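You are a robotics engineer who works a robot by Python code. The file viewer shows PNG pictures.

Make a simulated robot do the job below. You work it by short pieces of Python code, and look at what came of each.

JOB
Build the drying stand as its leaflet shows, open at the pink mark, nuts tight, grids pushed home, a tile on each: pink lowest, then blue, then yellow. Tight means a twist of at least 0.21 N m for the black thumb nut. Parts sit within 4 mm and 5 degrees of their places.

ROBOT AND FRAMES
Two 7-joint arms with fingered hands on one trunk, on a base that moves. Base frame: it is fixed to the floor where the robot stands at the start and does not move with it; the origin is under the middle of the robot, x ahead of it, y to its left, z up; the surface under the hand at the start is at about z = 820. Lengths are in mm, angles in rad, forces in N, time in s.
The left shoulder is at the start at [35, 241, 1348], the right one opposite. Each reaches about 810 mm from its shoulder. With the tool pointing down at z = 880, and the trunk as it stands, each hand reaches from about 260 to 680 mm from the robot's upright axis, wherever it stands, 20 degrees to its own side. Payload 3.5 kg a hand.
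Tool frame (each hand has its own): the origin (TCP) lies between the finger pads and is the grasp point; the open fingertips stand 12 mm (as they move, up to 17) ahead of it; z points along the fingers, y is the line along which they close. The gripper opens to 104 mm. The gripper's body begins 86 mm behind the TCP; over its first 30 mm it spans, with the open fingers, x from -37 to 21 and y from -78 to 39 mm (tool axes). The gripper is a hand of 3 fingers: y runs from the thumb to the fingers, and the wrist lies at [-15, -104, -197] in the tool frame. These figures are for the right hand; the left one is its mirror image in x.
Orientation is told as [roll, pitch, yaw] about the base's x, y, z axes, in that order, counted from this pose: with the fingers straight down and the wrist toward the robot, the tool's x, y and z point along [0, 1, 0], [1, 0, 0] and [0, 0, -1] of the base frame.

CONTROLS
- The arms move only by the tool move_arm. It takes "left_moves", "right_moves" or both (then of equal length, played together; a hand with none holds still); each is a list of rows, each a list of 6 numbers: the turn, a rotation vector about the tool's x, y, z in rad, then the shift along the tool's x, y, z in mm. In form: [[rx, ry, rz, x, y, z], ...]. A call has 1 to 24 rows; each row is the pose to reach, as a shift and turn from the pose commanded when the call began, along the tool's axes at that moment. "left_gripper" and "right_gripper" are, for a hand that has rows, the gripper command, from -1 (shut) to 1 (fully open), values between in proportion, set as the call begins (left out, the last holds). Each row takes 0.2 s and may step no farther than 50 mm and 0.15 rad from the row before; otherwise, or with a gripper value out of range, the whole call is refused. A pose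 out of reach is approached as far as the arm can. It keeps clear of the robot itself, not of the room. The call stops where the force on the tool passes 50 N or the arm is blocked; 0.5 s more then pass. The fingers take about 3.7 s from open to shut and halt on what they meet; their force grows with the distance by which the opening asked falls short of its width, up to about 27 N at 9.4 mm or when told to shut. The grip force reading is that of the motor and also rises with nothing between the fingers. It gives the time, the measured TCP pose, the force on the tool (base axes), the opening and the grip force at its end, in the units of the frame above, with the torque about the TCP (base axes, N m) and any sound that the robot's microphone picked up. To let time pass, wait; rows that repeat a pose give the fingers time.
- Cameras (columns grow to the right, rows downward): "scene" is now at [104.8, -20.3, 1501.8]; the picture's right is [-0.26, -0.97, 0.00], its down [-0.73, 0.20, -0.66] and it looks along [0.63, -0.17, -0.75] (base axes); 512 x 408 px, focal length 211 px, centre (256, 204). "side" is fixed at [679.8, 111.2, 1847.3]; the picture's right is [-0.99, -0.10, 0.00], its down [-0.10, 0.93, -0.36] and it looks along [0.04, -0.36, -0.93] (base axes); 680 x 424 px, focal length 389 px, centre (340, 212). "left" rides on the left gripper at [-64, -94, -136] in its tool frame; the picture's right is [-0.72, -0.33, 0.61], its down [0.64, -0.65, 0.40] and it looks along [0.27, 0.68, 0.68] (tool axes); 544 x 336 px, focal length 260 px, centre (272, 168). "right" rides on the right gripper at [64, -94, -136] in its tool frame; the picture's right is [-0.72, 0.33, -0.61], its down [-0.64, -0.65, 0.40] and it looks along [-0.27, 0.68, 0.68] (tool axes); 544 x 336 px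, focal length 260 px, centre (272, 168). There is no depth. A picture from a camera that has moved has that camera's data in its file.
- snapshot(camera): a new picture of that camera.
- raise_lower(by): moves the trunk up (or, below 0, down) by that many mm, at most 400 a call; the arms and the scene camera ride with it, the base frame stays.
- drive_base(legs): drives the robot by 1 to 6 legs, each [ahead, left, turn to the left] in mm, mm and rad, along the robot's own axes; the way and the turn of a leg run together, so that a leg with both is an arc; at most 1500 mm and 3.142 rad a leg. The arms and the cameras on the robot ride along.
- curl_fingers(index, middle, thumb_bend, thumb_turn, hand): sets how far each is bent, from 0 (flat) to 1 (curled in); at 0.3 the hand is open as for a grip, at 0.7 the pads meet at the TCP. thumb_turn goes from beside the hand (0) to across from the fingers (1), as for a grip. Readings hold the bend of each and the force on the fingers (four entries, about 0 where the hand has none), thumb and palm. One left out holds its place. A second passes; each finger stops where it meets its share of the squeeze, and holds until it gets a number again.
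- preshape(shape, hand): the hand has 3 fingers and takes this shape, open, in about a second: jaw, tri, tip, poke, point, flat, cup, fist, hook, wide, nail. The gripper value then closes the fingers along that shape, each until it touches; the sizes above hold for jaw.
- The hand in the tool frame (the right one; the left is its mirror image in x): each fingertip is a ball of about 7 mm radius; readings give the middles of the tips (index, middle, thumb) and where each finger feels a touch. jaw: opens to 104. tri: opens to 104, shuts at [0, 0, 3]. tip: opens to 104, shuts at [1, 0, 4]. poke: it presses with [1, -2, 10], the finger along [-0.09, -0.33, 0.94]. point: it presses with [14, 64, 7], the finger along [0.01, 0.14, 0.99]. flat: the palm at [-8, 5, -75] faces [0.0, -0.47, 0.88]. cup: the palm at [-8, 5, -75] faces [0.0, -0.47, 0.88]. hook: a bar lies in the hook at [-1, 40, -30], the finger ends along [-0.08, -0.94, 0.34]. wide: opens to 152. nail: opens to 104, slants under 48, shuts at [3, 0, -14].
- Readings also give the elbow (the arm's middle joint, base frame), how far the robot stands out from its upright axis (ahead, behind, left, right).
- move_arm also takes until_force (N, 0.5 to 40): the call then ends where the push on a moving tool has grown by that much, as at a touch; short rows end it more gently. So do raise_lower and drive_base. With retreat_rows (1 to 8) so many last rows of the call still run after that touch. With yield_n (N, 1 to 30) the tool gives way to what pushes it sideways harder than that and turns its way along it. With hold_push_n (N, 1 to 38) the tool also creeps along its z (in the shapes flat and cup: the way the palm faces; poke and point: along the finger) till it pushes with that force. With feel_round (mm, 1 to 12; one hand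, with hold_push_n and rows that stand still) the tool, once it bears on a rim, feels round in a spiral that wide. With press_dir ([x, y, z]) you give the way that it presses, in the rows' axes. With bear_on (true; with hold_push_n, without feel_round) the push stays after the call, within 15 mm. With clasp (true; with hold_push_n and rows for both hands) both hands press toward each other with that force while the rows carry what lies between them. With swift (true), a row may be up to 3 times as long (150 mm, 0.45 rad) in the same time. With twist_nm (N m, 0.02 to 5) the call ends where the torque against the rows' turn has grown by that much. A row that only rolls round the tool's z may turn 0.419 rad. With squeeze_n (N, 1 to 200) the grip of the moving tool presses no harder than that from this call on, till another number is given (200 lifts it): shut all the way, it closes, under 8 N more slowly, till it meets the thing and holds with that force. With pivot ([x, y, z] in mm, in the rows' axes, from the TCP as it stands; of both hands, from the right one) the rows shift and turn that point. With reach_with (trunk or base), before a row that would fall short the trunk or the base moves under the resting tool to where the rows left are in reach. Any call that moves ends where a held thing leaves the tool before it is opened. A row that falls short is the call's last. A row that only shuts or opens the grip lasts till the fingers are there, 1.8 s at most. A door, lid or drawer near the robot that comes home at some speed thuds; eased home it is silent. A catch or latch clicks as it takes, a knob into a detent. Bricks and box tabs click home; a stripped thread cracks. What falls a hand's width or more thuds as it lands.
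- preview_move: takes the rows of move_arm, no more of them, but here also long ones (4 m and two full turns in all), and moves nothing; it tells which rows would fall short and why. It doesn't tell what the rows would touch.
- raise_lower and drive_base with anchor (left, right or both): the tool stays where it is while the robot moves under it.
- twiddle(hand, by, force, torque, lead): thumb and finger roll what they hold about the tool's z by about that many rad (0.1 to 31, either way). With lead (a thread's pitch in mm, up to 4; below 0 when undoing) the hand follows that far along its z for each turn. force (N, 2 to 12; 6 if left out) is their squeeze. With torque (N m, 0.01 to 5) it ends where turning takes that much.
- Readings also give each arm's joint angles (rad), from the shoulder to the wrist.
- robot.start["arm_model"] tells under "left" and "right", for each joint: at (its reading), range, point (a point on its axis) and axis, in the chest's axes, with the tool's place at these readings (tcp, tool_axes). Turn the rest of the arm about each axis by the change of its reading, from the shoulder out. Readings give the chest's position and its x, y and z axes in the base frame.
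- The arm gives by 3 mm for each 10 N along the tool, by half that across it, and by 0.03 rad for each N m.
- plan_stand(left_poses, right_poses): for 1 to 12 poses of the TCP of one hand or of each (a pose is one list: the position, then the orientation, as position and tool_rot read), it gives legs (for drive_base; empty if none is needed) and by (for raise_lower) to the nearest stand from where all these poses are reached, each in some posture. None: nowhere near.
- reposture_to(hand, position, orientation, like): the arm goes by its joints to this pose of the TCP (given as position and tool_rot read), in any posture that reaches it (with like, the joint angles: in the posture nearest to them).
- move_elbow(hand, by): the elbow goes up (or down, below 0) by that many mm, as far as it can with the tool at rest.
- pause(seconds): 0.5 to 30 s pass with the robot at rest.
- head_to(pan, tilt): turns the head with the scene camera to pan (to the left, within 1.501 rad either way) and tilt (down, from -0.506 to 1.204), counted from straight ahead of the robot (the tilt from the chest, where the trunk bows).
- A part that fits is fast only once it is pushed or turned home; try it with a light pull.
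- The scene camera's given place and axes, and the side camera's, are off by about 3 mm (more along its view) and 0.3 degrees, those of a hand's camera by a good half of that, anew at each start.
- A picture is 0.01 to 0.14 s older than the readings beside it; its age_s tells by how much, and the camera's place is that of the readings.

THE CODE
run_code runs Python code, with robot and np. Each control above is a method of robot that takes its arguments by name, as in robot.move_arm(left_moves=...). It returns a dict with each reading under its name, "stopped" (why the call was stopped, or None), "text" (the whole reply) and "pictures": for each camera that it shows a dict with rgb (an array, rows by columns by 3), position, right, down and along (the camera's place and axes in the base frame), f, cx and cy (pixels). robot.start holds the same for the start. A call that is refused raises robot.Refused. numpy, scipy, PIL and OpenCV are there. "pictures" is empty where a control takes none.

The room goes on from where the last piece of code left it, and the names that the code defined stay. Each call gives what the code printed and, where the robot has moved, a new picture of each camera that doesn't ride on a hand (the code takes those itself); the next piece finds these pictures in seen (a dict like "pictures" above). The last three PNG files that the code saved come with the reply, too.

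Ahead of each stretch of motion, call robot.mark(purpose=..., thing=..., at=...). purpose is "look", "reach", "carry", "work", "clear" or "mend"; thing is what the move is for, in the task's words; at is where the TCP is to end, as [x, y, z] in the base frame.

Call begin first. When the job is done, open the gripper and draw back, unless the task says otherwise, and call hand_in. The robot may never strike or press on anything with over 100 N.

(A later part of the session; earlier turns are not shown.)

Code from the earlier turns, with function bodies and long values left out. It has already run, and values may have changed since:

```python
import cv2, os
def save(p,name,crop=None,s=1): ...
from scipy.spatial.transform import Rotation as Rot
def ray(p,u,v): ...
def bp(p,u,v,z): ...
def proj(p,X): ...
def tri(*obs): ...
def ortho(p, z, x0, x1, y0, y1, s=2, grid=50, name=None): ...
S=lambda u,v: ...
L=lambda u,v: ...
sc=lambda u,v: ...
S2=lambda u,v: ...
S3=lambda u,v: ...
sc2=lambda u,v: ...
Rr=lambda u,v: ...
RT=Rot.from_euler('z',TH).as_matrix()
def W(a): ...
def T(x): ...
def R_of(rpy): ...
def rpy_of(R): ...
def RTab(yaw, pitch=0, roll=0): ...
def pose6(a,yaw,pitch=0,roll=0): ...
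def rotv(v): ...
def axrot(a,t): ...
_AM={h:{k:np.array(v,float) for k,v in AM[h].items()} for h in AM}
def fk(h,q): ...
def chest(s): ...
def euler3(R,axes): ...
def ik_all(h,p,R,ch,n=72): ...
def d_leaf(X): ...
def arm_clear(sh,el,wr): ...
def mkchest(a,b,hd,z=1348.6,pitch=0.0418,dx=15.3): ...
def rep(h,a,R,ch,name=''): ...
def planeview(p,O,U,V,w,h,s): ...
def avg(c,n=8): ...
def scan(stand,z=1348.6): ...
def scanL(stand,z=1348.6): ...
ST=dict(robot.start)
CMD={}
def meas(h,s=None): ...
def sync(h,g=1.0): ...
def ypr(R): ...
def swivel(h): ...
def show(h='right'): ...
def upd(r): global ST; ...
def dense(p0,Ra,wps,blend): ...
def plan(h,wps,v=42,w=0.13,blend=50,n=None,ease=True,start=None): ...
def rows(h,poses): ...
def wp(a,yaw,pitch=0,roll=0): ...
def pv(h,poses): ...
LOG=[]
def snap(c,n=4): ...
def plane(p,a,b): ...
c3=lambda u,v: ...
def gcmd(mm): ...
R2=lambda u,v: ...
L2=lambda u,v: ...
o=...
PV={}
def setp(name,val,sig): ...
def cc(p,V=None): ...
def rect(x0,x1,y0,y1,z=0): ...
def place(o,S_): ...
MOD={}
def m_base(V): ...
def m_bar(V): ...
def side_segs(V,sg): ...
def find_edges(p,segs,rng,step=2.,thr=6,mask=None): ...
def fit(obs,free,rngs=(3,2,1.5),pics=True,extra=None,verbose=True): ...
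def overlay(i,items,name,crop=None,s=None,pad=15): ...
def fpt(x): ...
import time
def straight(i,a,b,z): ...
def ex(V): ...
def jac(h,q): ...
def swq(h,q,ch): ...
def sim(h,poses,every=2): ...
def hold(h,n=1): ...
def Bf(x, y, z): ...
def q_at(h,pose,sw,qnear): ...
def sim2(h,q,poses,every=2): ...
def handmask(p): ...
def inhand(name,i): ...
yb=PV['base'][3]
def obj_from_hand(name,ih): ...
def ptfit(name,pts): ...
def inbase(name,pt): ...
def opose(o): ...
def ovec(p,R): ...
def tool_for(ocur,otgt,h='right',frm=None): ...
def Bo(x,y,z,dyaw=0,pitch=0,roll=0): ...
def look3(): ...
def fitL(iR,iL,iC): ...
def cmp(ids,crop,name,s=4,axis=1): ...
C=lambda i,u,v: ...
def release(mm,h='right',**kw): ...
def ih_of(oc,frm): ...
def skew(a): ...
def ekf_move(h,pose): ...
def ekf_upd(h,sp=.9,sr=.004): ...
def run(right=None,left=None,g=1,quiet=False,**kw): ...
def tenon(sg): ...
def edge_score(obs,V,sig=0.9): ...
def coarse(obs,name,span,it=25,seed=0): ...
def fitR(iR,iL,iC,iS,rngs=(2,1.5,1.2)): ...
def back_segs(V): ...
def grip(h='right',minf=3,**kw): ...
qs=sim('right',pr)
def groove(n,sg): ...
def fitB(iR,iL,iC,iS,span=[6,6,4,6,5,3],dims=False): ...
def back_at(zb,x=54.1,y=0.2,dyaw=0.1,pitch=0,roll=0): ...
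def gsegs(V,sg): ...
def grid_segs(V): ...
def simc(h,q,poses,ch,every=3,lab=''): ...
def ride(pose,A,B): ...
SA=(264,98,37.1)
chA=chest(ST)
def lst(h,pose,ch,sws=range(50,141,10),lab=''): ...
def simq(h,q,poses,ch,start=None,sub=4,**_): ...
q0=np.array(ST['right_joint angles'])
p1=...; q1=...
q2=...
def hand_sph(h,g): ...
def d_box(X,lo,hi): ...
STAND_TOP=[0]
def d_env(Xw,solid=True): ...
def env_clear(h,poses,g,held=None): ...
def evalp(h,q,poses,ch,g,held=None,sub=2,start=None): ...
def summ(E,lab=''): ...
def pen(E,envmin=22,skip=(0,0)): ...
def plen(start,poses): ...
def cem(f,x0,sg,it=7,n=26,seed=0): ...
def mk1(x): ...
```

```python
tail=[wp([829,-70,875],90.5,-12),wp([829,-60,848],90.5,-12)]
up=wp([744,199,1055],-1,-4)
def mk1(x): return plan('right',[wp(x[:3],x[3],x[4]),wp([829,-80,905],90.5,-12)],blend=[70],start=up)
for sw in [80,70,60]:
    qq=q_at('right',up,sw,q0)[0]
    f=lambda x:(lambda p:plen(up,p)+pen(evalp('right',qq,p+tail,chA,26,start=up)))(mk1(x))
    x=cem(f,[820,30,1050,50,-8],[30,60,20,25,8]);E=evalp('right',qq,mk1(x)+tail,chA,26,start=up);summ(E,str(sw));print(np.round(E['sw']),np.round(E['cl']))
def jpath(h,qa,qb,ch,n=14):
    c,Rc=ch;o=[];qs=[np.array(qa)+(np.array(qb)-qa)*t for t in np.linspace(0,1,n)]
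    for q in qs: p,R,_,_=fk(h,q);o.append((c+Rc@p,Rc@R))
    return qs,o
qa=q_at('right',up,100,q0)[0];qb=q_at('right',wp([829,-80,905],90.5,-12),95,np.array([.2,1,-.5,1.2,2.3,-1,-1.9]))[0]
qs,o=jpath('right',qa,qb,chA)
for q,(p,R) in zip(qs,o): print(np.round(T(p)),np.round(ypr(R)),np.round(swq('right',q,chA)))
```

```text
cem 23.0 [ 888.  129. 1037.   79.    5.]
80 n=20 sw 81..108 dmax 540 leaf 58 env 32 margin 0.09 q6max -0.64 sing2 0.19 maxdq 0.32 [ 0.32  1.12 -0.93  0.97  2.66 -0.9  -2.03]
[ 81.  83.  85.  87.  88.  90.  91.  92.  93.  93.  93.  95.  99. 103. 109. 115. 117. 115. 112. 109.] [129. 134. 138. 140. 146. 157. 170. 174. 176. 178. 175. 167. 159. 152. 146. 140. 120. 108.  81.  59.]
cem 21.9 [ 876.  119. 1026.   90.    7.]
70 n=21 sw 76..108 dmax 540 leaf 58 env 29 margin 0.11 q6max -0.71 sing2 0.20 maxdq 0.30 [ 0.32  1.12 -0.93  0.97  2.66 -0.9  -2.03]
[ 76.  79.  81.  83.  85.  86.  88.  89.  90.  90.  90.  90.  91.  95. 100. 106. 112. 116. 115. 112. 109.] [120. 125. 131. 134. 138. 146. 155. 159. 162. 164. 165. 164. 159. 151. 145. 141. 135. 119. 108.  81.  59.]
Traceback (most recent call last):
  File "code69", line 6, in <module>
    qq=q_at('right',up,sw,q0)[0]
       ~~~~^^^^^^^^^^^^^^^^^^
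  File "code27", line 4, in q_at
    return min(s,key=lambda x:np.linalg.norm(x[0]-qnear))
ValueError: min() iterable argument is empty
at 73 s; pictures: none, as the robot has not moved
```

```python
def jpath(h,qa,qb,ch,n=14):
    c,Rc=ch;o=[];qs=[np.array(qa)+(np.array(qb)-qa)*t for t in np.linspace(0,1,n)]
    for q in qs: p,R,_,_=fk(h,q);o.append((c+Rc@p,Rc@R))
    return qs,o
qa=q_at('right',up,100,q0)[0];qb=q_at('right',wp([829,-80,905],90.5,-12),95,np.array([.2,1,-.5,1.2,2.3,-1,-1.9]))[0];print(qa,qb)
qs,o=jpath('right',qa,qb,chA)
for q,(p,R) in zip(qs,o): print(np.round(T(p)),np.round(ypr(R)),np.round(swq('right',q,chA)))
for via in [wp([860,60,1040],72,3),wp([829,-20,1050],60,-8)]:
    p1=plan('right',[up,via,wp([829,-80,905],90.5,-12)],blend=[30,70])+tail
    pv('right',p1);E=evalp('right',q0,p1,chA,26,sub=4);summ(E);print(np.round(E['q'][-9:],2))
    pv('right',p1+plan('right',[wp([835,-55,920],90,-12),wp([840,60,1075],72,-6),wp([653,205,1075],-4,-12)],blend=[40,70],start=p1[-1]))
```

```text
[ 1.561  0.688 -1.89   2.115  0.754 -1.7    2.177] [-0.08   1.168 -0.289  1.185  2.331 -0.983 -1.781]
[ 744.  199. 1055.] [-1. -4. -0.] [100. 336. 151.]
[ 722.  182. 1023.] [ 6.  8. -8.] [ 95. 352. 145.]
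[700. 165. 999.] [ 14.  22. -12.] [ 90. 369. 135.]
[681. 149. 981.] [24. 34. -9.] [ 86. 385. 126.]
[666. 135. 969.] [39. 43.  1.] [ 83. 400. 119.]
[658. 121. 959.] [57. 45. 16.] [ 81. 415. 101.]
[657. 107. 950.] [73. 42. 29.] [ 80. 429.  84.]
[662.  91. 940.] [82. 33. 37.] [ 79. 443.  70.]
[675.  75. 931.] [86. 23. 40.] [ 80. 456.  59.]
[694.  55. 921.] [87. 13. 38.] [ 82. 469.  51.]
[719.  30. 912.] [87.  3. 33.] [ 85. 481.  48.]
[751.   0. 905.] [87. -5. 24.] [ 88. 492.  50.]
[788. -36. 902.] [ 88. -10.  13.] [ 92. 503.  55.]
[829. -80. 905.] [ 91. -12.   0.] [ 95. 513.  64.]
19 rows: every row is in reach
 n=19 sw 100..108 dmax 540 leaf 58 env 8 margin 0.04 q6max -0.51 sing2 0.13 maxdq 0.62 [ 0.32  1.12 -0.93  0.97  2.66 -0.9  -2.03]
[[ 1.82  1.33 -2.18  1.84  1.46 -0.56  0.06]
 [ 1.76  1.37 -2.16  1.75  1.78 -0.53 -0.4 ]
 [ 1.63  1.42 -2.11  1.66  2.13 -0.51 -0.9 ]
 [ 1.46  1.44 -2.05  1.57  2.5  -0.51 -1.38]
 [ 1.08  1.44 -1.77  1.44  2.78 -0.61 -1.77]
 [ 0.46  1.38 -1.16  1.26  2.82 -0.79 -1.97]
 [ 0.25  1.33 -0.9   1.19  2.74 -0.87 -1.99]
 [ 0.28  1.22 -0.91  1.08  2.69 -0.88 -2.01]
 [ 0.32  1.12 -0.93  0.97  2.66 -0.9  -2.03]]
37 rows: every row is in reach
18 rows: every row is in reach
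 n=18 sw 101..108 dmax 540 leaf 58 env 8 margin 0.00 q6max -0.36 sing2 0.02 maxdq 0.77 [ 0.32  1.12 -0.93  0.97  2.66 -0.9  -2.03]
[[ 1.65  1.71 -2.05  2.09  1.11 -0.44  0.31]
 [ 1.6   1.72 -2.03  1.97  1.61 -0.36 -0.3 ]
 [ 1.68  1.7  -2.17  1.84  2.14 -0.38 -0.94]
 [ 1.79  1.63 -2.4   1.68  2.62 -0.45 -1.51]
 [ 1.43  1.51 -2.2   1.48  2.86 -0.59 -1.98]
 [ 0.66  1.41 -1.43  1.27  2.86 -0.78 -2.07]
 [ 0.25  1.33 -0.9   1.19  2.74 -0.87 -1.99]
 [ 0.28  1.22 -0.91  1.08  2.69 -0.88 -2.01]
 [ 0.32  1.12 -0.93  0.97  2.66 -0.9  -2.03]]
36 rows: every row is in reach
at 73 s; pictures: scene, side
```

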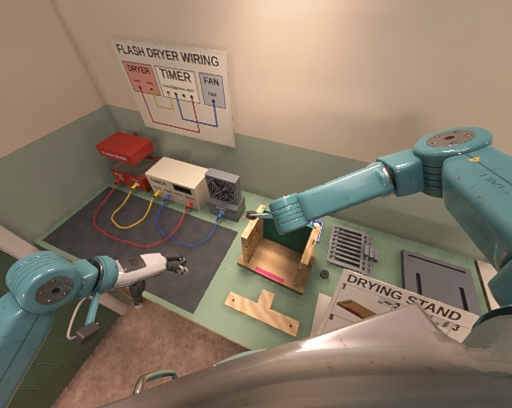

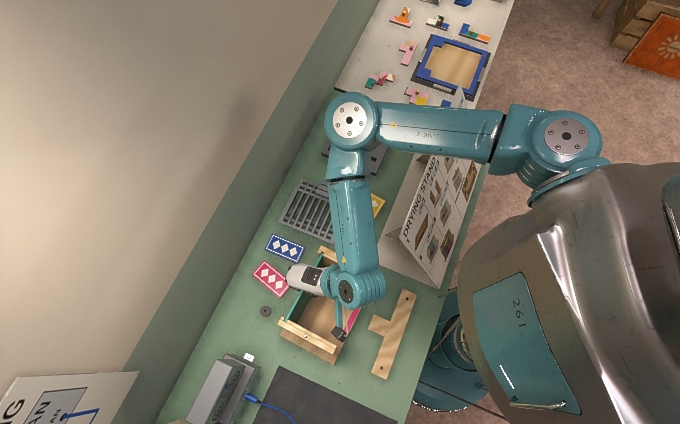

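```python
robot.mark(purpose='clear',thing='back panel',at=W([744,199,1055]).tolist())
r=release(27);ekf_upd('right')
robot.mark(purpose='reach',thing='first grid',at=W([826,-76,856]).tolist())
p0=T(CMD['right'][0])
p1=plan('right',[wp([p0[0]-2,p0[1],1058],-1,-4),wp([868,90,1040],75,3),wp([826,-78,935],90.5,-12),wp([826,-76,890],90.5,-12)],blend=[28,70,25],v=38)
E=evalp('right',np.array(ST['right_joint angles']),p1,chest(ST),27,sub=4);summ(E);print(np.round(E['env']));pv('right',p1)
assert E['cl'].min()>40 and E['env'][5:].min()>15
r=run(right=p1);print(r['right_fingertips'])
iR,iL,iC=look3();iS=snap('side')['id'];print(iR)
overlay(iR,['g1',('g2',[0,1,5,6,7,8]),('g3',[0,1,5,6,7,8,9,10,11,12])],'a.png')
```

```text
right t=73.9 tab [743.8 198.9 973.4] ypr [-1.2 -3.9  0.6] F [-0.   0.7  0. ] M [0.03 0.02 0.02] gap 25.0 grip 0.1 ff [0.1, 0.0, 0.0, 0.1, 0.1, 0.0]
   q [1.4, 0.635, -1.977, 1.977, 0.581, -1.587, 2.255] swivel 101 d 368 clear 95 chest z 1349.3 stopped None
 n=19 sw 100..113 dmax 517 leaf 95 env 9 margin 0.02 q6max -0.54 sing2 0.10 maxdq 0.63 [ 0.25  1.28 -0.9   1.15  2.73 -0.86 -2.  ]
[ 9. 10. 12. 26. 35. 46. 45. 44. 43. 44. 45. 47. 50. 52. 54. 58. 63. 68. 74. 70. 65. 61. 59. 57. 59. 57. 57. 58. 59. 61. 62. 63. 64. 65. 65. 66. 66. 66.]
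19 rows: every row is in reach
  off by [-0.474  0.841 -2.014]
right t=78.5 tab [825.5 -75.2 888. ] ypr [ 90.3 -12.   -0.1] F [0.2 0.5 0.7] M [ 0.02 -0.    0.  ] gap 25.5 grip 0.0 ff [0.1, 0.1, 0.0, 0.1, 0.0, 0.0]
   q [0.368, 1.297, -1.079, 1.148, 2.826, -0.841, -2.059] swivel 118 d 518 clear 103 chest z 1349.6 stopped None
[[5.4, 20.6, 3.5], [-11.4, 19.9, 4.0], [0.6, -22.2, 2.8]]
79
at 79 s; pictures: scene, side, a.png
```

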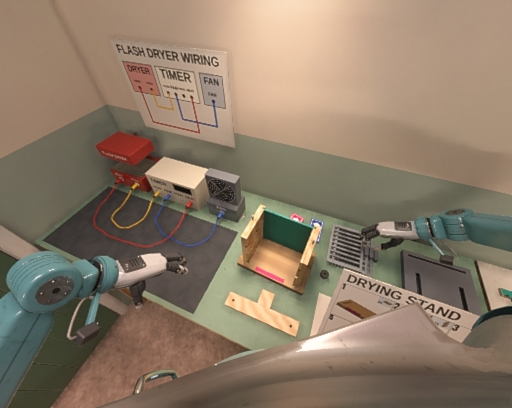

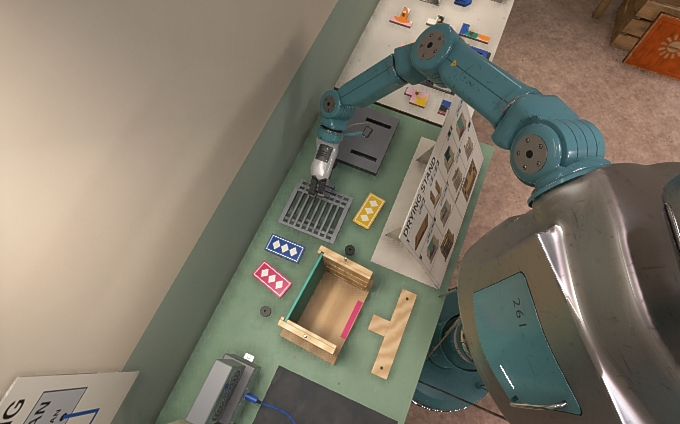

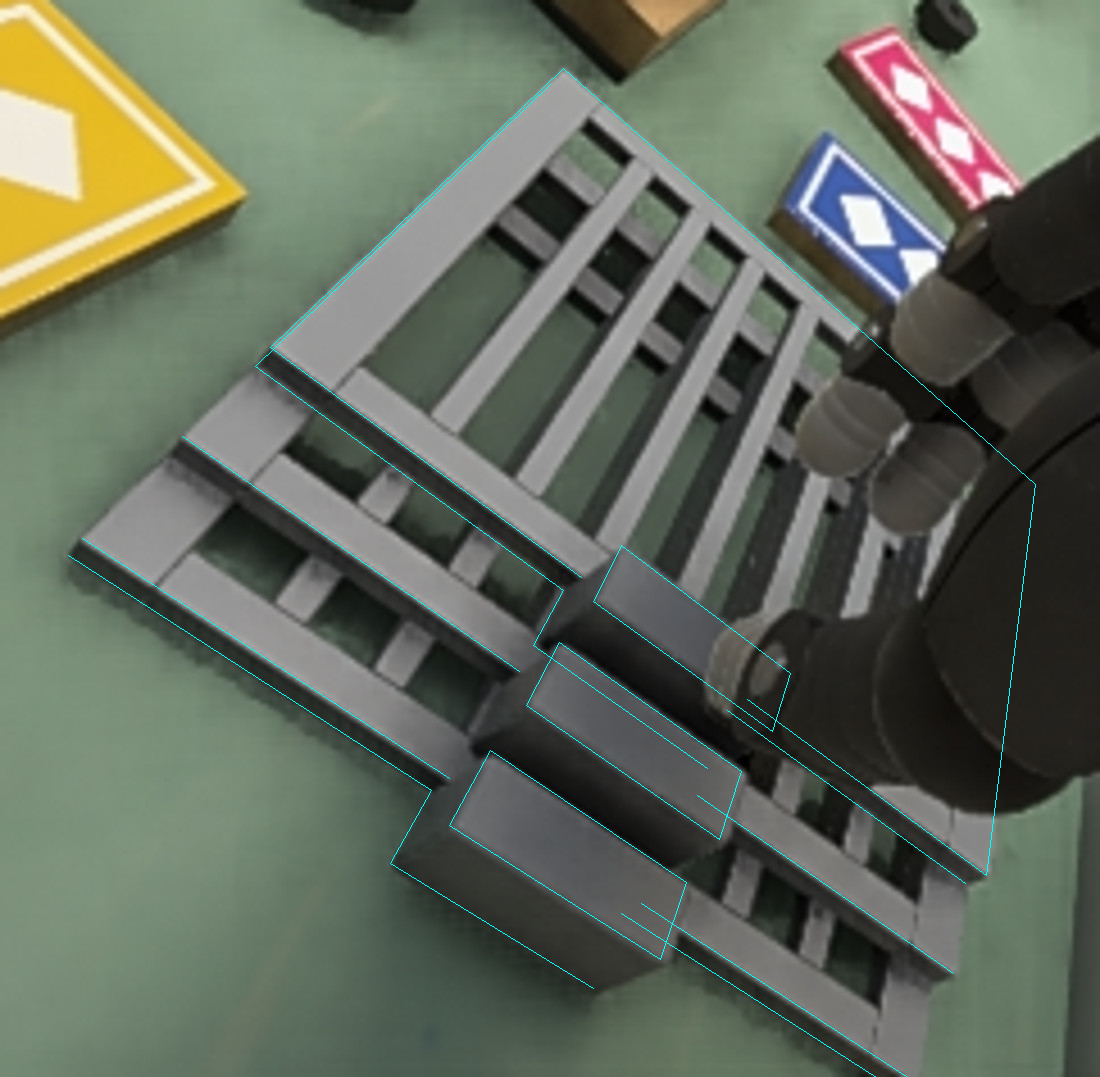

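```python
def handmask(p):
    m=np.zeros((336,544),np.uint8)
    poly=np.array([(1360,410),(1050,305),(900,262),(835,280),(720,350),(720,510),(690,600),(760,720),(830,660),(885,615),(935,600),(1000,750),(1150,840),(1360,840)])/2.5
    cv2.fillPoly(m,[poly.astype(np.int32)],1)
    pp,R=p['tool'];q=cc(p);tp=np.array(p['st']['right_fingertips'])
    uv=proj(q,pp+tp@R.T)
    for u,b in zip(uv,[(296,148),(312,175),(290,255)]): cv2.line(m,tuple(int(x) for x in u),b,1,34)
    p['mask']=m
handmask(LOG[iR])
gob=[(10,'g1',[0,1,2,3,4,5,6,8]),(10,'g2',[0,1,5,6,8]),(10,'g3',[0,1,5,6,8,9,10]),(13,'g1',[2,3,4,7]),(13,'g3',[0,1,5,6,8]),(12,'g1',[2,3,4]),(14,'g1',[1,2,3]),(2,'g1',[3,4])]
ob=gob+[(iR,'g1',[0,1,2,3,4,5,6,7,10,12]),(iR,'g2',[0,1,5,6,7,8]),(iR,'g3',[0,1,5,6,7,8,9,10,11,12]),(iR,'base',[3]),(iR,'sRf',[4,6])]
fit(ob,['g1','grid_d'],rngs=(2,1.5,1.2),extra=lambda V:np.array([(V['grid_d'][7]-V['grid_d'][6]-V['grid_d'][2])/.3,(V['g1'][2]-3*V['grid_d'][2]-820)/1.]))
def tipsegs(i,h='right',r=7):
    p=LOG[i];pp,R=meas(h,p['st']);q=cc(p);o=[]
    for t in p['st'][h+'_fingertips']:
        c=pp+R@t;d=c-q['position'];d/=np.linalg.norm(d);u=np.cross(d,[0,0,1]);u/=np.linalg.norm(u);v=np.cross(d,u);a=np.linspace(0,2*np.pi,17)
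        X=c+r*(np.cos(a)[:,None]*u+np.sin(a)[:,None]*v);o+=[X[j:j+2] for j in range(16)]
    return np.array(o)
overlay(iR,[('g1',[5,6,7,8]),('g2',[5,6,7,8]),tipsegs(iR)],'a.png')
save(LOG[iR],'b.png',None,2.5)
```

```text
g1 [827.66, -68.33, 837.26, 90.51] +-[0.24, 0.26, 0.35, 0.07]
grid_d [114.79, 165.33, 5.81, 18.12, 38.94, 12.59, 13.2, 19.01] +-[0.3, 0.37, 0.13, 0.1, 0.18, 0.11, 0.16, 0.25]
pic2 [-0.1177, 0.0228, 0.0647, -0.0002, -0.0007, -0.0003] 
pic10 [0.1407, -0.0868, -0.093, 0.0003, 0.0007, 0.0001] 
pic12 [-0.0423, 0.0308, -0.0, -0.0002, -0.0002, 0.0002] 
pic14 [-0.0459, -0.1712, 0.0211, 0.0005, -0.0004, -0.0001] 
pic79 [-0.0109, 0.023, 0.5058, 0.0009, -0.0007, 0.0] 
rms [(10, 'g1', 0.08), (10, 'g2', 0.13), (10, 'g3', 0.12), (13, 'g1', 0.09), (13, 'g3', 0.37), (12, 'g1', 0.13), (14, 'g1', 0.09), (2, 'g1', 0.08), (79, 'g1', 0.12), (79, 'g2', 0.13), (79, 'g3', 0.1), (79, 'base', 0.11), (79, 'sRf', 0.26)]
at 79 s; pictures: a.png, b.png
```

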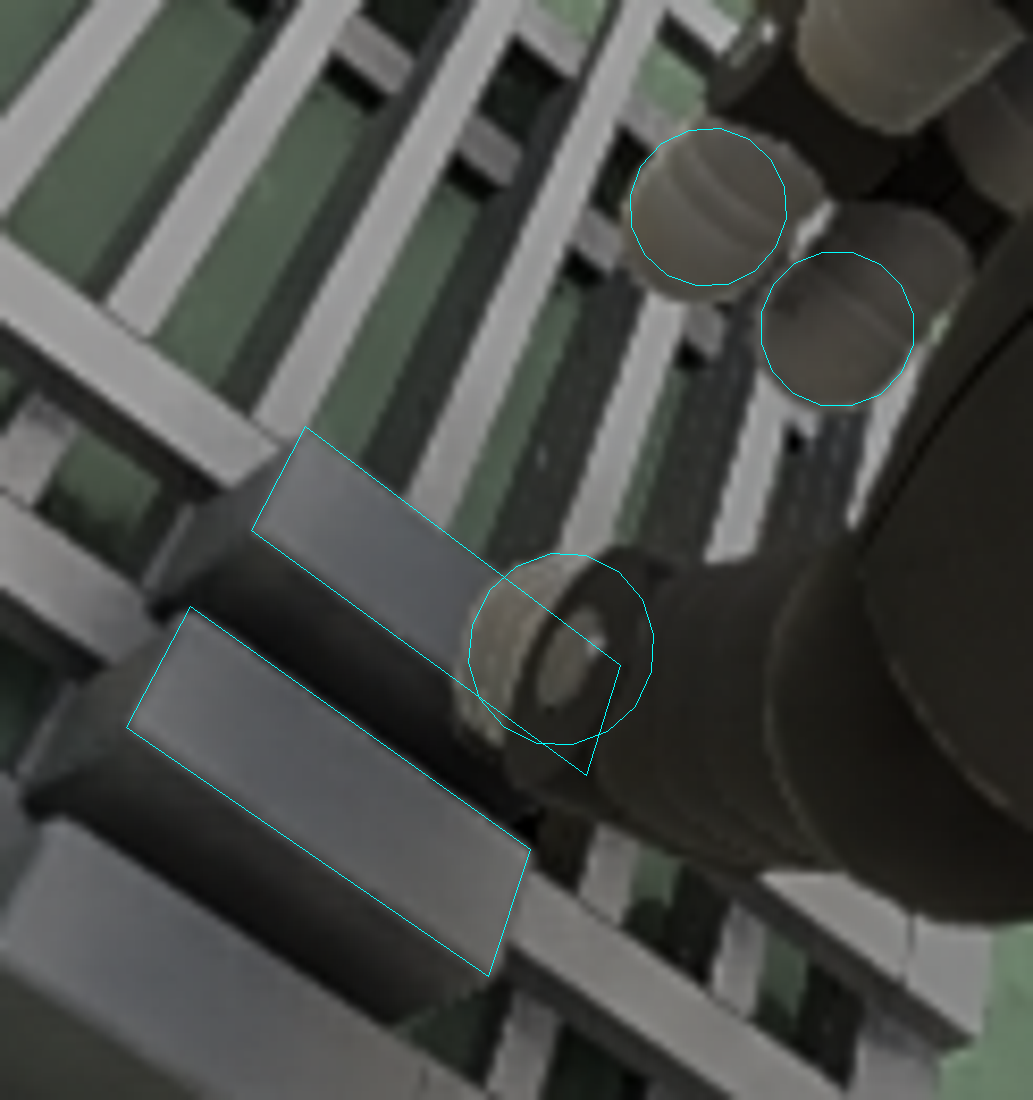

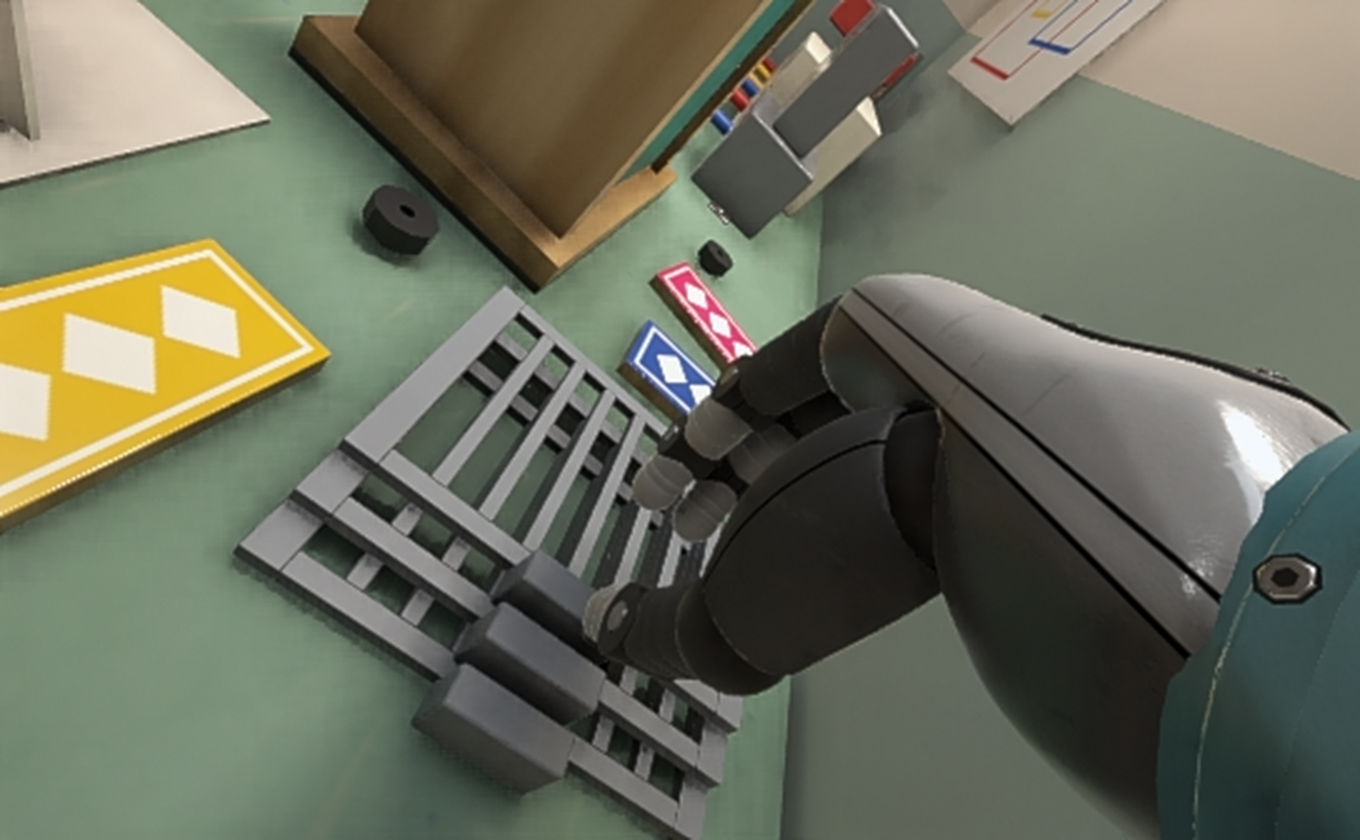

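```python
print(T(CMD['right'][0]))
robot.mark(purpose='reach',thing='first grid',at=W([826.5,-53.5,847.3]).tolist())
G=lambda b,z,a=826.7:wp([a,b,z],90.5,-12)
pr=[G(-75,880),G(-75,871),G(-75,864),G(-74.5,861)]+[G(b,860.6) for b in (-72,-67,-62,-57,-53,-50)]+[G(-52.5,860)]
r=run(right=pr,right_gripper=gcmd(21),until_force=5);print(r['right_fingertips'],r.get('right_touch'))
iR=snap('right')['id'];handmask(LOG[iR])
MOD['gh']=lambda V:place(V['gh'],grid_segs(V))
setp('gh',list(PV['g1']+[0,20,0,0])+[0,0],[10,10,.5,5,.3,.3])
ob=[(iR,'gh',[0,1,2,3,5,6,7,10,12]),(iR,'g2',[0,1,5,6,7,8]),(iR,'g3',[0,1,5,6,7,8,9,10,11,12])]
coarse(ob,'gh',[3,8,.1,4,.1,.1],it=12);fit(ob,['gh'],rngs=(2,1.2))
overlay(iR,['gh',('g2',[0,1,5,6,7,8]),('g3',[0,1,5,6,7,8])],'a.png')
```

```text
[825.731 -75.586 888.962]
right t=81.6 tab [826.7 -52.9 859.2] ypr [ 90.4 -12.   -0.1] F [-0.4  0.2  0.2] M [0.   0.   0.01] gap 22.7 grip 0.0 ff [0.0, 0.1, 0.0, 0.0, 0.1, 0.0]
   q [0.197, 1.126, -0.717, 1.066, 2.508, -0.878, -1.922] swivel 102 d 529 clear 55 chest z 1348.9 stopped None
[[5.7, 18.3, 3.9], [-11.3, 18.4, 4.6], [0.4, -18.0, 3.3]] None
coarse [-0.  -0.8 -0.   0.3  0.  -0.1]
gh [828.3, -49.71, 836.99, 90.74, 0.12, 0.02] +-[0.18, 0.4, 0.4, 0.17, 0.15, 0.18]
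pic83 [0.2097, 0.683, 0.0938, -0.0005, -0.0008, -0.0014] 
rms [(83, 'gh', 0.22), (83, 'g2', 0.06), (83, 'g3', 0.2)]
at 82 s; pictures: scene, side, a.png
```

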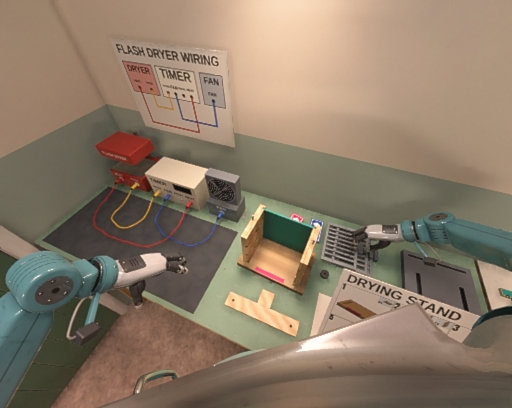

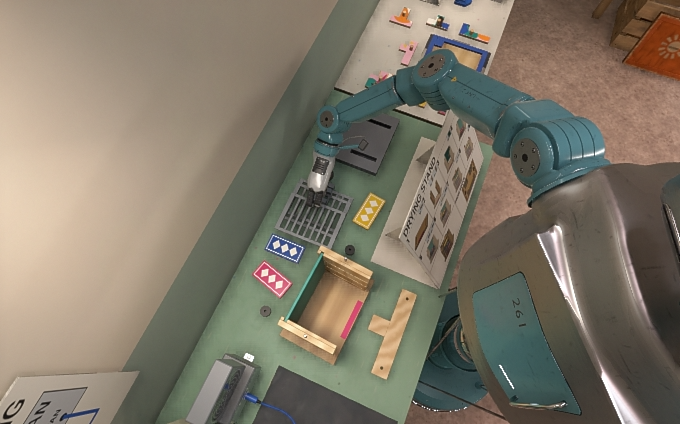

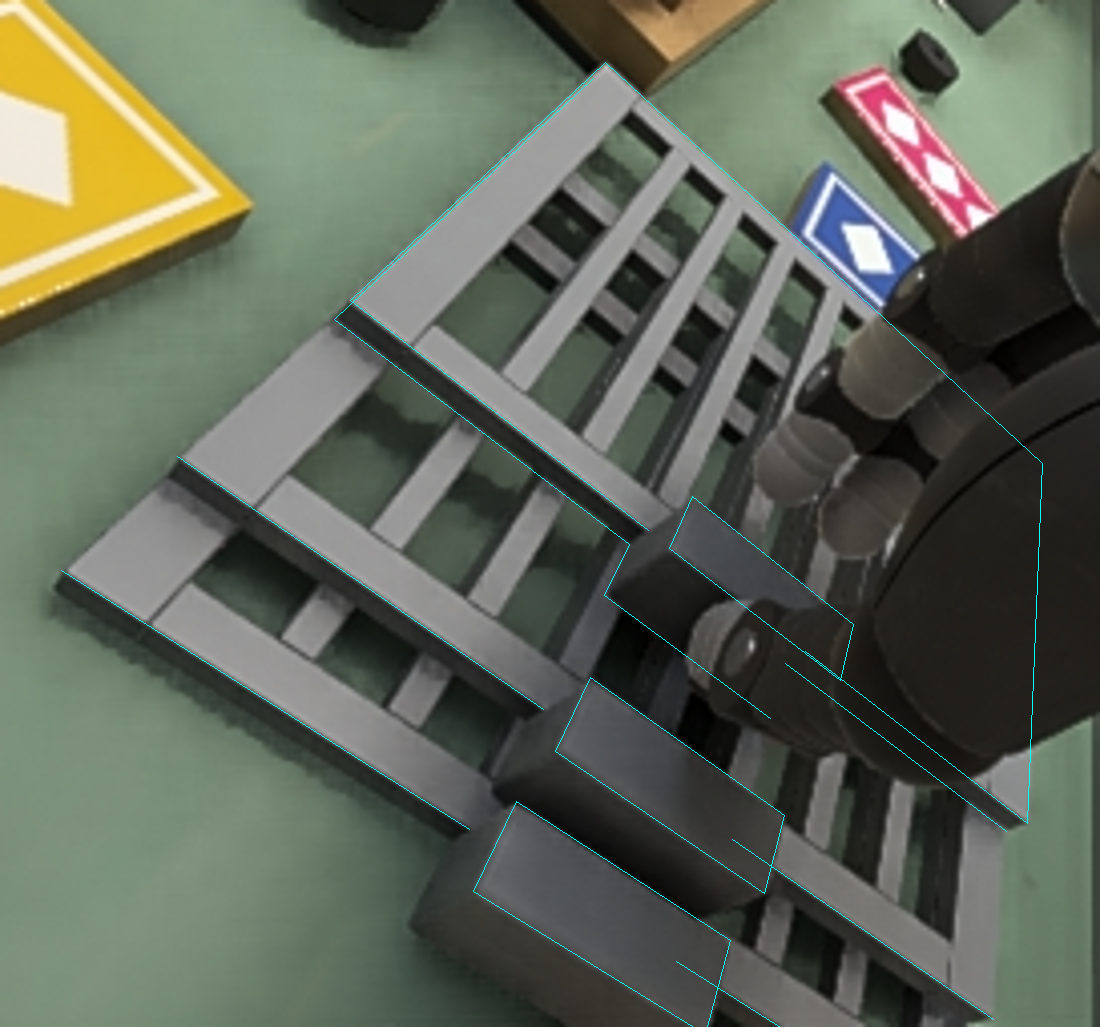

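```python
r=run(right=[G(-53.8,856,827.2),G(-54,851.5,827.2),G(-54,848,827.2)],until_force=3);print(r['right_fingertips'],r.get('right_touch'))
r=grip(squeeze_n=20,minf=10)
iR=snap('right')['id'];handmask(LOG[iR])
setp('gh',PV['gh'],[10,10,3,5,5,5])
ob=[(iR,'gh',[0,1,2,3,5,6,7,10,12]),(iR,'g2',[0,1,5,6,7,8]),(iR,'g3',[0,1,5,6,7,8,9,10,11,12])]
coarse(ob,'gh',[3,4,2,4,3,3],it=15);fit(ob,['gh'],rngs=(2,1.2))
overlay(iR,['gh',('g2',[0,1,5,6,7,8]),('g3',[0,1,5,6,7,8])],'a.png')
```

```text
right t=82.5 tab [827.3 -54.8 848. ] ypr [ 90.4 -12.   -0.1] F [-0.7  0.4  0.4] M [-0.   -0.02 -0.01] gap 22.7 grip 0.0 ff [0.0, 0.0, 0.0, 0.0, 0.2, 0.0]
   q [0.215, 1.086, -0.717, 1.0, 2.494, -0.908, -1.946] swivel 101 d 537 clear 46 chest z 1348.9 stopped None
[[5.7, 18.3, 3.9], [-11.3, 18.4, 4.6], [0.4, -18.0, 3.3]] None
right t=83.9 tab [827.  -54.9 847.6] ypr [ 90.5 -11.9  -0.1] F [-0.7  0.1 -0.6] M [-0.03  0.01  0.01] gap 10.2 grip 20.0 ff [11.6, 6.0, 0.0, 0.0, 17.5, 0.1]
   q [0.215, 1.086, -0.719, 1.002, 2.492, -0.906, -1.946] swivel 101 d 536 clear 46 chest z 1348.9 stopped None
   tips [[4.7, 11.1, 3.9], [-10.9, 10.4, 4.5], [0.1, -10.8, 2.3]] touch [[5.9, 6.8, 3.0], [-10.8, 6.4, 2.6], [-0.1, -6.9, 2.3]]
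coarse [-1.9  1.9 -0.7 -2.4 -0.7 -0.9]
gh [827.65, -45.02, 833.54, 88.78, -0.85, -0.26] +-[0.27, 0.89, 0.87, 0.28, 0.22, 0.29]
pic84 [0.4177, 0.3289, 0.9326, 0.0002, -0.0004, -0.0009] 
rms [(84, 'gh', 0.2), (84, 'g2', 0.07), (84, 'g3', 0.15)]
at 84 s; pictures: scene, side, a.png
```

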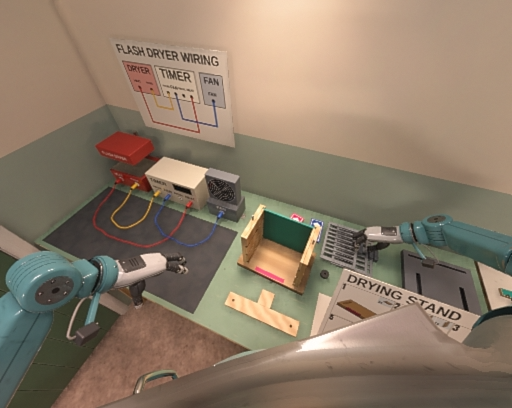

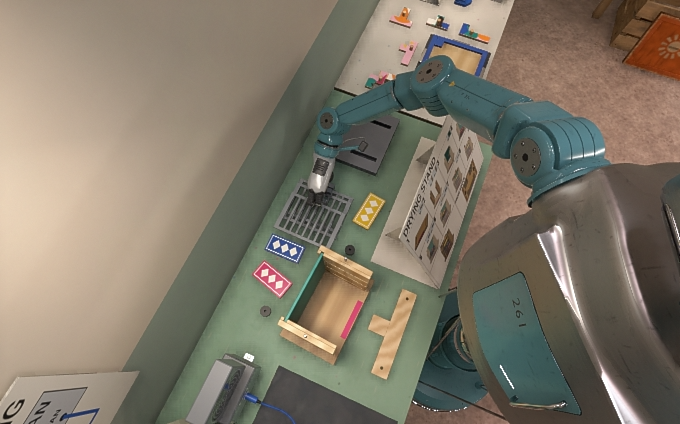

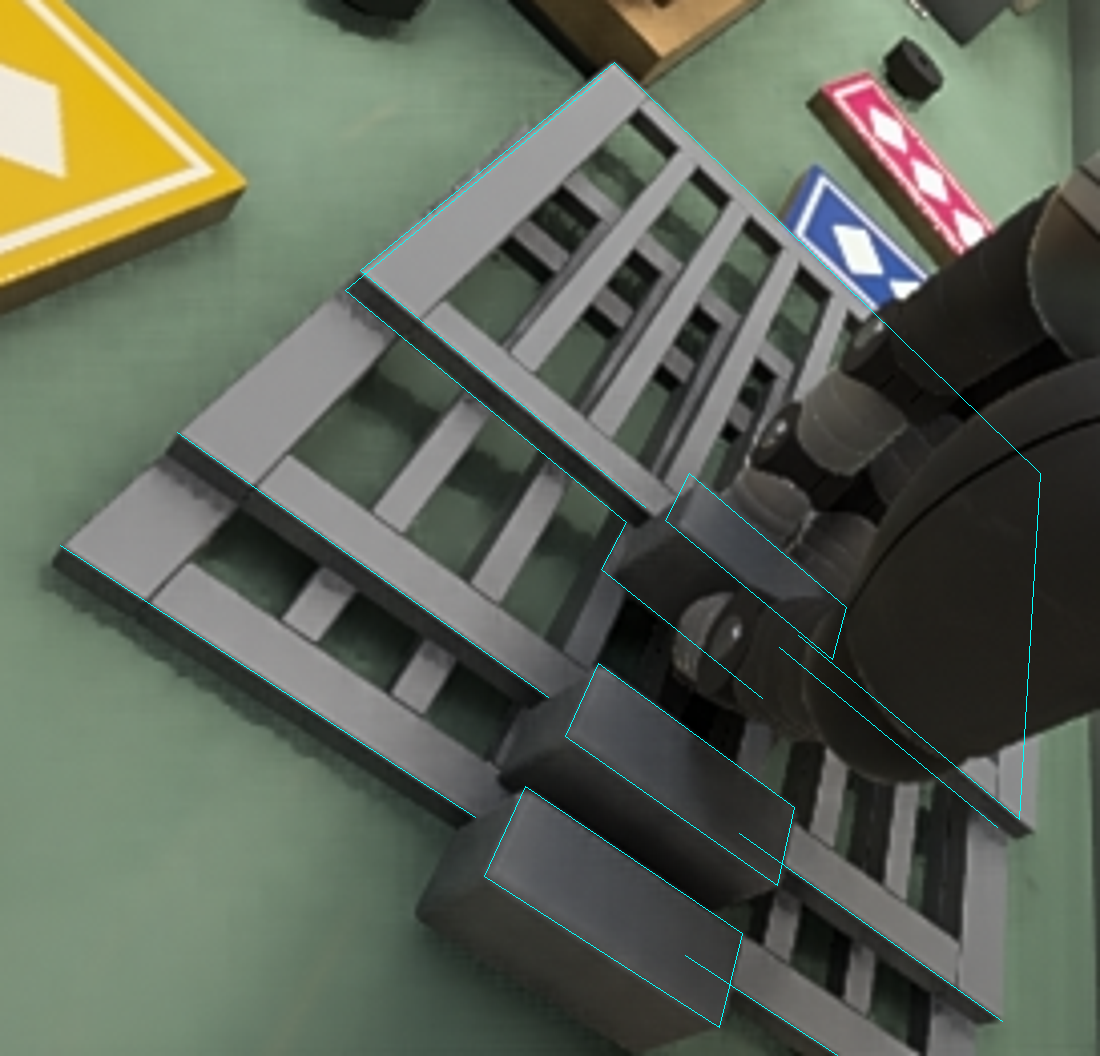

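```python
robot.mark(purpose='carry',thing='first grid',at=W(Bf(-72,0,31)).tolist())
frm=meas('right');oc=np.array([828.3,-48.3,837.3,88.8,0,0])
r=run(right=[G(-54,z,827.2) for z in (853,863,878,893,900)]);print(r['right_fingertips'],r.get('right_touch'))
iR,iL,iC=look3();iS=snap('side')['id'];print(iR)
setp('bars',[68.5,18.3,5,8,8],[2,1,1.5,2,2]) # inner half width,pitch,bar width,front rail,back rail
_gs=grid_segs
def grid_segs(V):
    s=_gs(V);iw,pt,bw,fr,br=V['bars'];d=V['grid_d'][0]
    s+=[[[fr+2,iw,0],[d-br-2,iw,0]],[[fr+2,-iw,0],[d-br-2,-iw,0]]] #14 inner left,15 inner right
    for k in range(3,-4,-1): s+=[[[fr+2,k*pt+bw/2,0],[d-br-2,k*pt+bw/2,0]],[[fr+2,k*pt-bw/2,0],[d-br-2,k*pt-bw/2,0]]] #16..29
    return s
BARS=list(range(14,30))
fit([(79,'g1',BARS),(10,'g1',BARS)],['bars'],pics=False,rngs=(1.5,1.2,1.0))
obj_from_hand('gh',ih_of(oc,frm))
ob=[(iR,'gh',[0,1,2,3,4,5,6,7,10,11,12]+BARS),(iC,'gh',[2,3,4]),(iS,'gh',[2,3,4]),(iR,'g3',[0,1,5,6,7,8,9,10,11,12])]
coarse(ob,'gh',[3,3,3,4,6,4],it=30);fit(ob,['gh'],rngs=(2,1.2))
overlay(iR,['gh'],'a.png');overlay(iS,[('gh',[0,1,2,3,4])],'b.png')
```

```text
right t=85.3 tab [827.2 -54.5 901.1] ypr [ 90.4 -11.9  -0.1] F [ 0.2  0.5 -0.4] M [-0.04 -0.02  0.06] gap 8.9 grip 20.0 ff [12.1, 6.0, 0.0, 0.1, 18.1, 0.0]
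   q [0.127, 1.257, -0.667, 1.241, 2.538, -0.833, -1.843] swivel 106 d 505 clear 88 chest z 1348.9 stopped None
[[4.9, 10.4, 2.7], [-12.2, 10.9, 3.6], [-0.9, -12.7, 2.7]] [[4.9, 7.2, 2.6], [-11.5, 5.9, 1.6], [0.3, -7.0, 3.2]]
85
bars [69.9, 18.01, 5.8, 8.0, 8.0] +-[0.22, 0.03, 0.11, 2.0, 2.0]
rms [(79, 'g1', 0.1), (10, 'g1', 0.1)]
coarse [-0.4 -0.8  0.3 -1.5 -1.2 -0.3]
gh [828.58, -48.56, 891.02, 87.26, -0.58, -0.51] +-[0.19, 0.27, 0.4, 0.11, 0.17, 0.13]
pic85 [0.2631, 0.3014, 0.2102, -0.0003, 0.0001, -0.0009] 
pic87 [0.0411, 0.0114, -0.0227, -0.0001, 0.0004, -0.0] 
rms [(85, 'gh', 0.31), (87, 'gh', 0.07), (88, 'gh', 0.1), (85, 'g3', 0.13)]
at 85 s; pictures: scene, side, a.png, b.png
```

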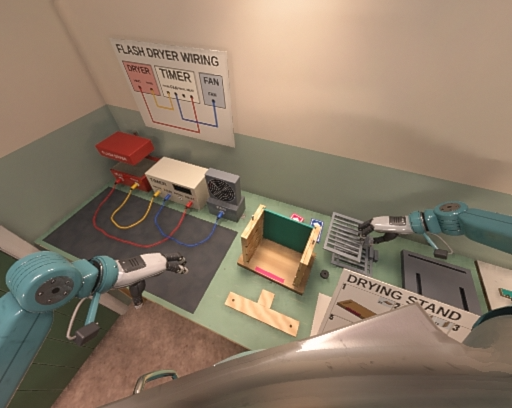

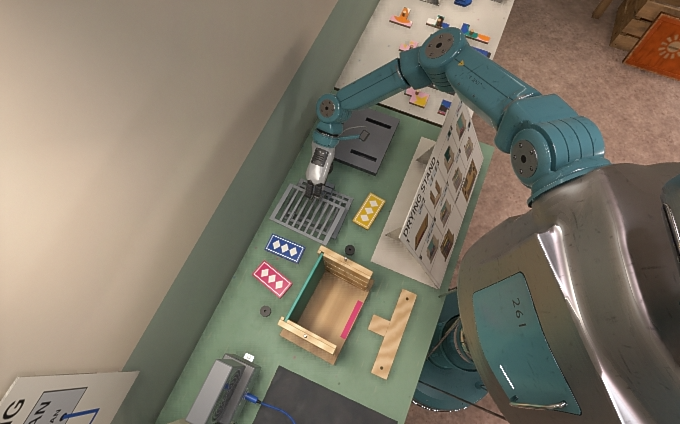

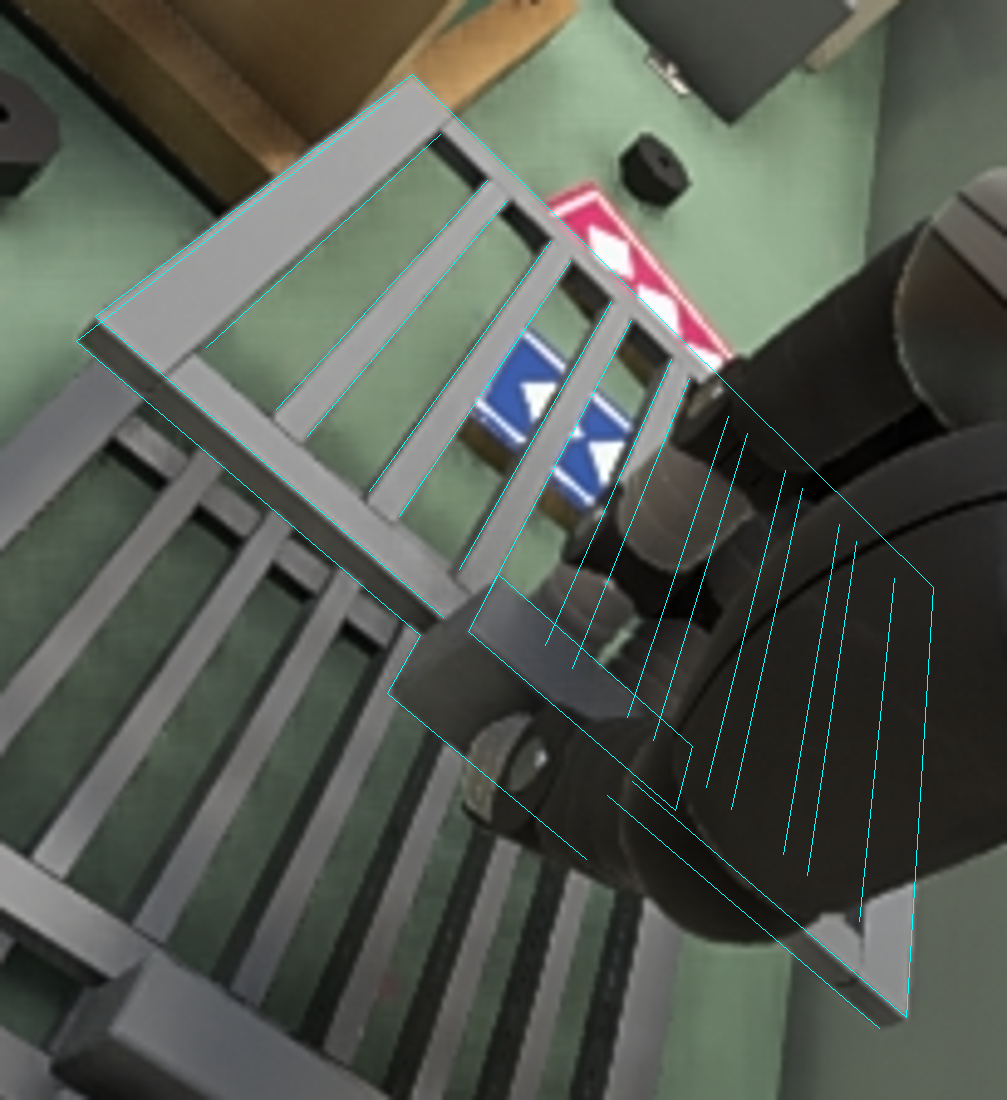

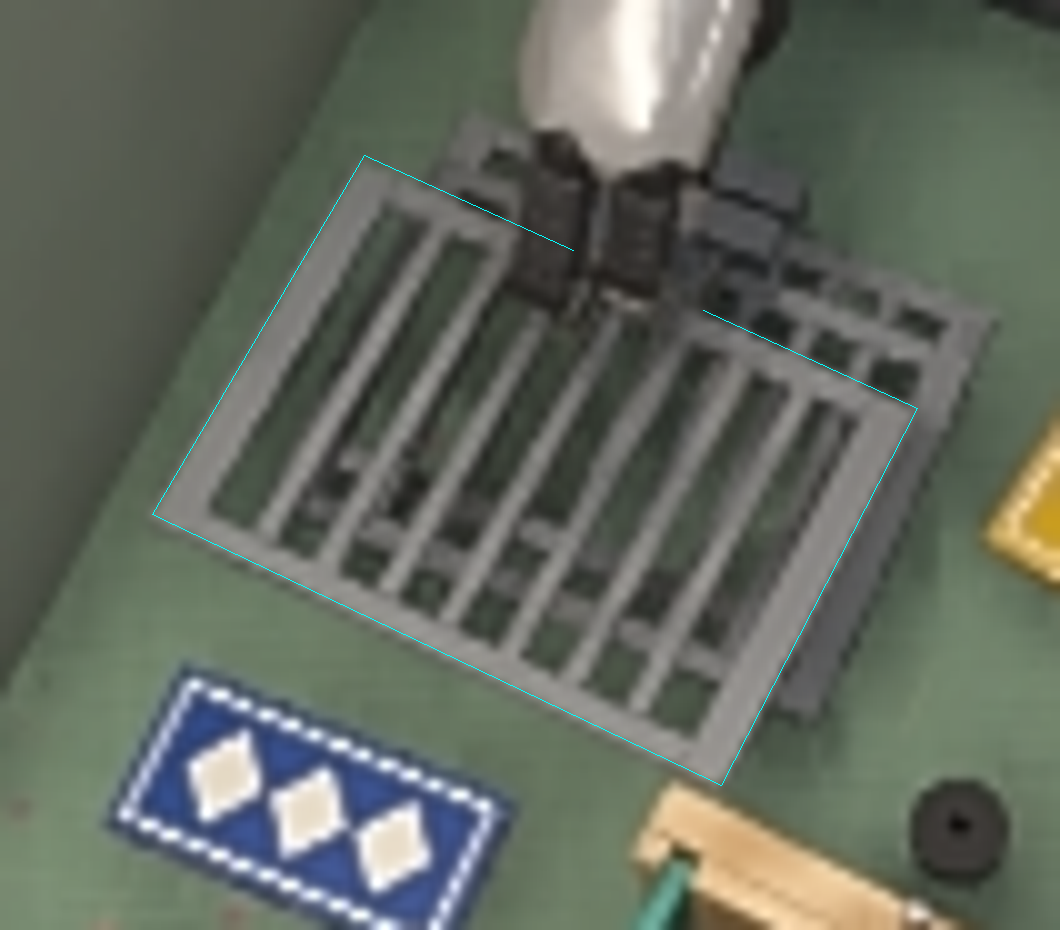

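```python
ihg=ih_of(PV['gh'],meas('right'))
def grid_sph(ih):
    pts=[(x,y,-3) for x in (0,38,76,115) for y in (-83,83)]+[(x,y,-3) for x in (0,115) for y in (-55,-28,0,28,55)]+[(x,y,-3) for x in (38,76) for y in (-42,0,42)]
    return np.concatenate([ih[0]+np.array(pts,float)@ih[1].T,np.full((len(pts),1),6.)],1)
HG=grid_sph(ihg);q0=np.array(ST['right_joint angles']);chA=chest(ST)
SB=(115,215,22);chB=mkchest(*SB)
pre=Bf(-197,0,31);top=wp([pre[0]+15,pre[1],1070],yb+3,-12);topA=ride(top,SB,SA);print(T(topA[0]),ypr(topA[1]))
def mk2(x): return plan('right',[wp(x[:3],x[3],x[4]),wp(x[5:8],x[8],x[9]),topA],blend=[60,70],v=38,w=.12)
f=lambda x:(lambda p:plen(CMD['right'],p)+pen(evalp('right',q0,p,chA,14,HG),envmin=22))(mk2(x))
x=cem(f,[825,-50,1040,85,-8,780,60,1075,55,-8],[15,20,25,10,6,25,40,10,15,6],it=9,n=30)
p2=mk2(x);E=evalp('right',q0,p2,chA,14,HG,sub=4);summ(E);print(np.round(E['q'],2),np.round(E['sw']));pv('right',p2)
for z in [31,127]:
    p3=plan('right',[wp(Bf(-197,0,z),yb+3,-12)],start=top);q3=simc('right',E['q'][-1],p3,chB,lab='down')
    p4=plan('right',[wp(Bf(-70,0,z),yb+3,-12)],start=p3[-1]);q4=simc('right',q3,p4,chB,lab='in')
```

```text
[ 642.344  201.651 1070.   ] [ 13.842 -12.      0.   ]
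cem 26.9 [ 834.  -49. 1061.  109.   -6.  802.  109. 1079.   62.    5.]
 n=19 sw 105..107 dmax 498 leaf 36 env 23 margin 0.00 q6max -0.86 sing2 0.05 maxdq 0.52 [ 1.67  0.43 -2.1   2.43  0.68 -1.89  2.47]
[[ 0.15  1.3  -0.67  1.29  2.52 -0.86 -1.81]
 [ 0.2   1.38 -0.67  1.36  2.47 -0.92 -1.74]
 [ 0.26  1.44 -0.66  1.42  2.42 -1.   -1.67]
 [ 0.33  1.48 -0.64  1.47  2.35 -1.08 -1.58]
 [ 0.39  1.51 -0.62  1.59  2.25 -1.05 -1.36]
 [ 0.41  1.52 -0.62  1.7   2.13 -0.94 -1.11]
 [ 0.44  1.5  -0.62  1.8   1.95 -0.88 -0.83]
 [ 0.49  1.45 -0.63  1.88  1.74 -0.87 -0.53]
 [ 0.55  1.39 -0.64  1.95  1.52 -0.92 -0.22]
 [ 0.6   1.31 -0.66  2.01  1.32 -1.    0.05]
 [ 0.62  1.25 -0.67  2.09  1.14 -1.08  0.31]
 [ 0.63  1.19 -0.69  2.18  0.96 -1.18  0.55]
 [ 0.61  1.13 -0.71  2.28  0.77 -1.29  0.77]
 [ 0.6   1.04 -0.75  2.37  0.6  -1.44  0.96]
 [ 0.6   0.93 -0.81  2.43  0.42 -1.61  1.1 ]
 [ 0.6   0.8  -0.89  2.47  0.24 -1.8   1.21]
 [ 0.83  0.74 -1.22  2.47  0.2  -1.95  1.51]
 [ 1.26  0.62 -1.71  2.44  0.39 -2.01  2.02]
 [ 1.67  0.43 -2.1   2.43  0.68 -1.89  2.47]] [106. 106. 104. 100.  97.  96.  94.  90.  86.  81.  78.  76.  73.  69.  65.  59.  66.  84. 107.]
19 rows: every row is in reach
   down n=6 sw 107..109 d 267..380 clear 89 cam 264 margin 0.13 maxdq 0.13 [ 1.24  0.25 -2.38  1.92  0.31 -1.69  2.63]
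   in n=5 sw 111..123 d 385..430 clear 81 cam 214 margin 0.17 maxdq 0.10 [ 1.37  0.37 -2.4   1.68  0.32 -1.3   2.47]
   down n=4 sw 107..107 d 265..308 clear 132 cam 292 margin 0.12 maxdq 0.09 [ 1.44  0.32 -2.28  2.22  0.45 -1.84  2.58]
   in n=5 sw 110..119 d 314..368 clear 121 cam 227 margin 0.23 maxdq 0.11 [ 1.59  0.49 -2.32  1.97  0.44 -1.42  2.35]
at 85 s; pictures: scene, side
```

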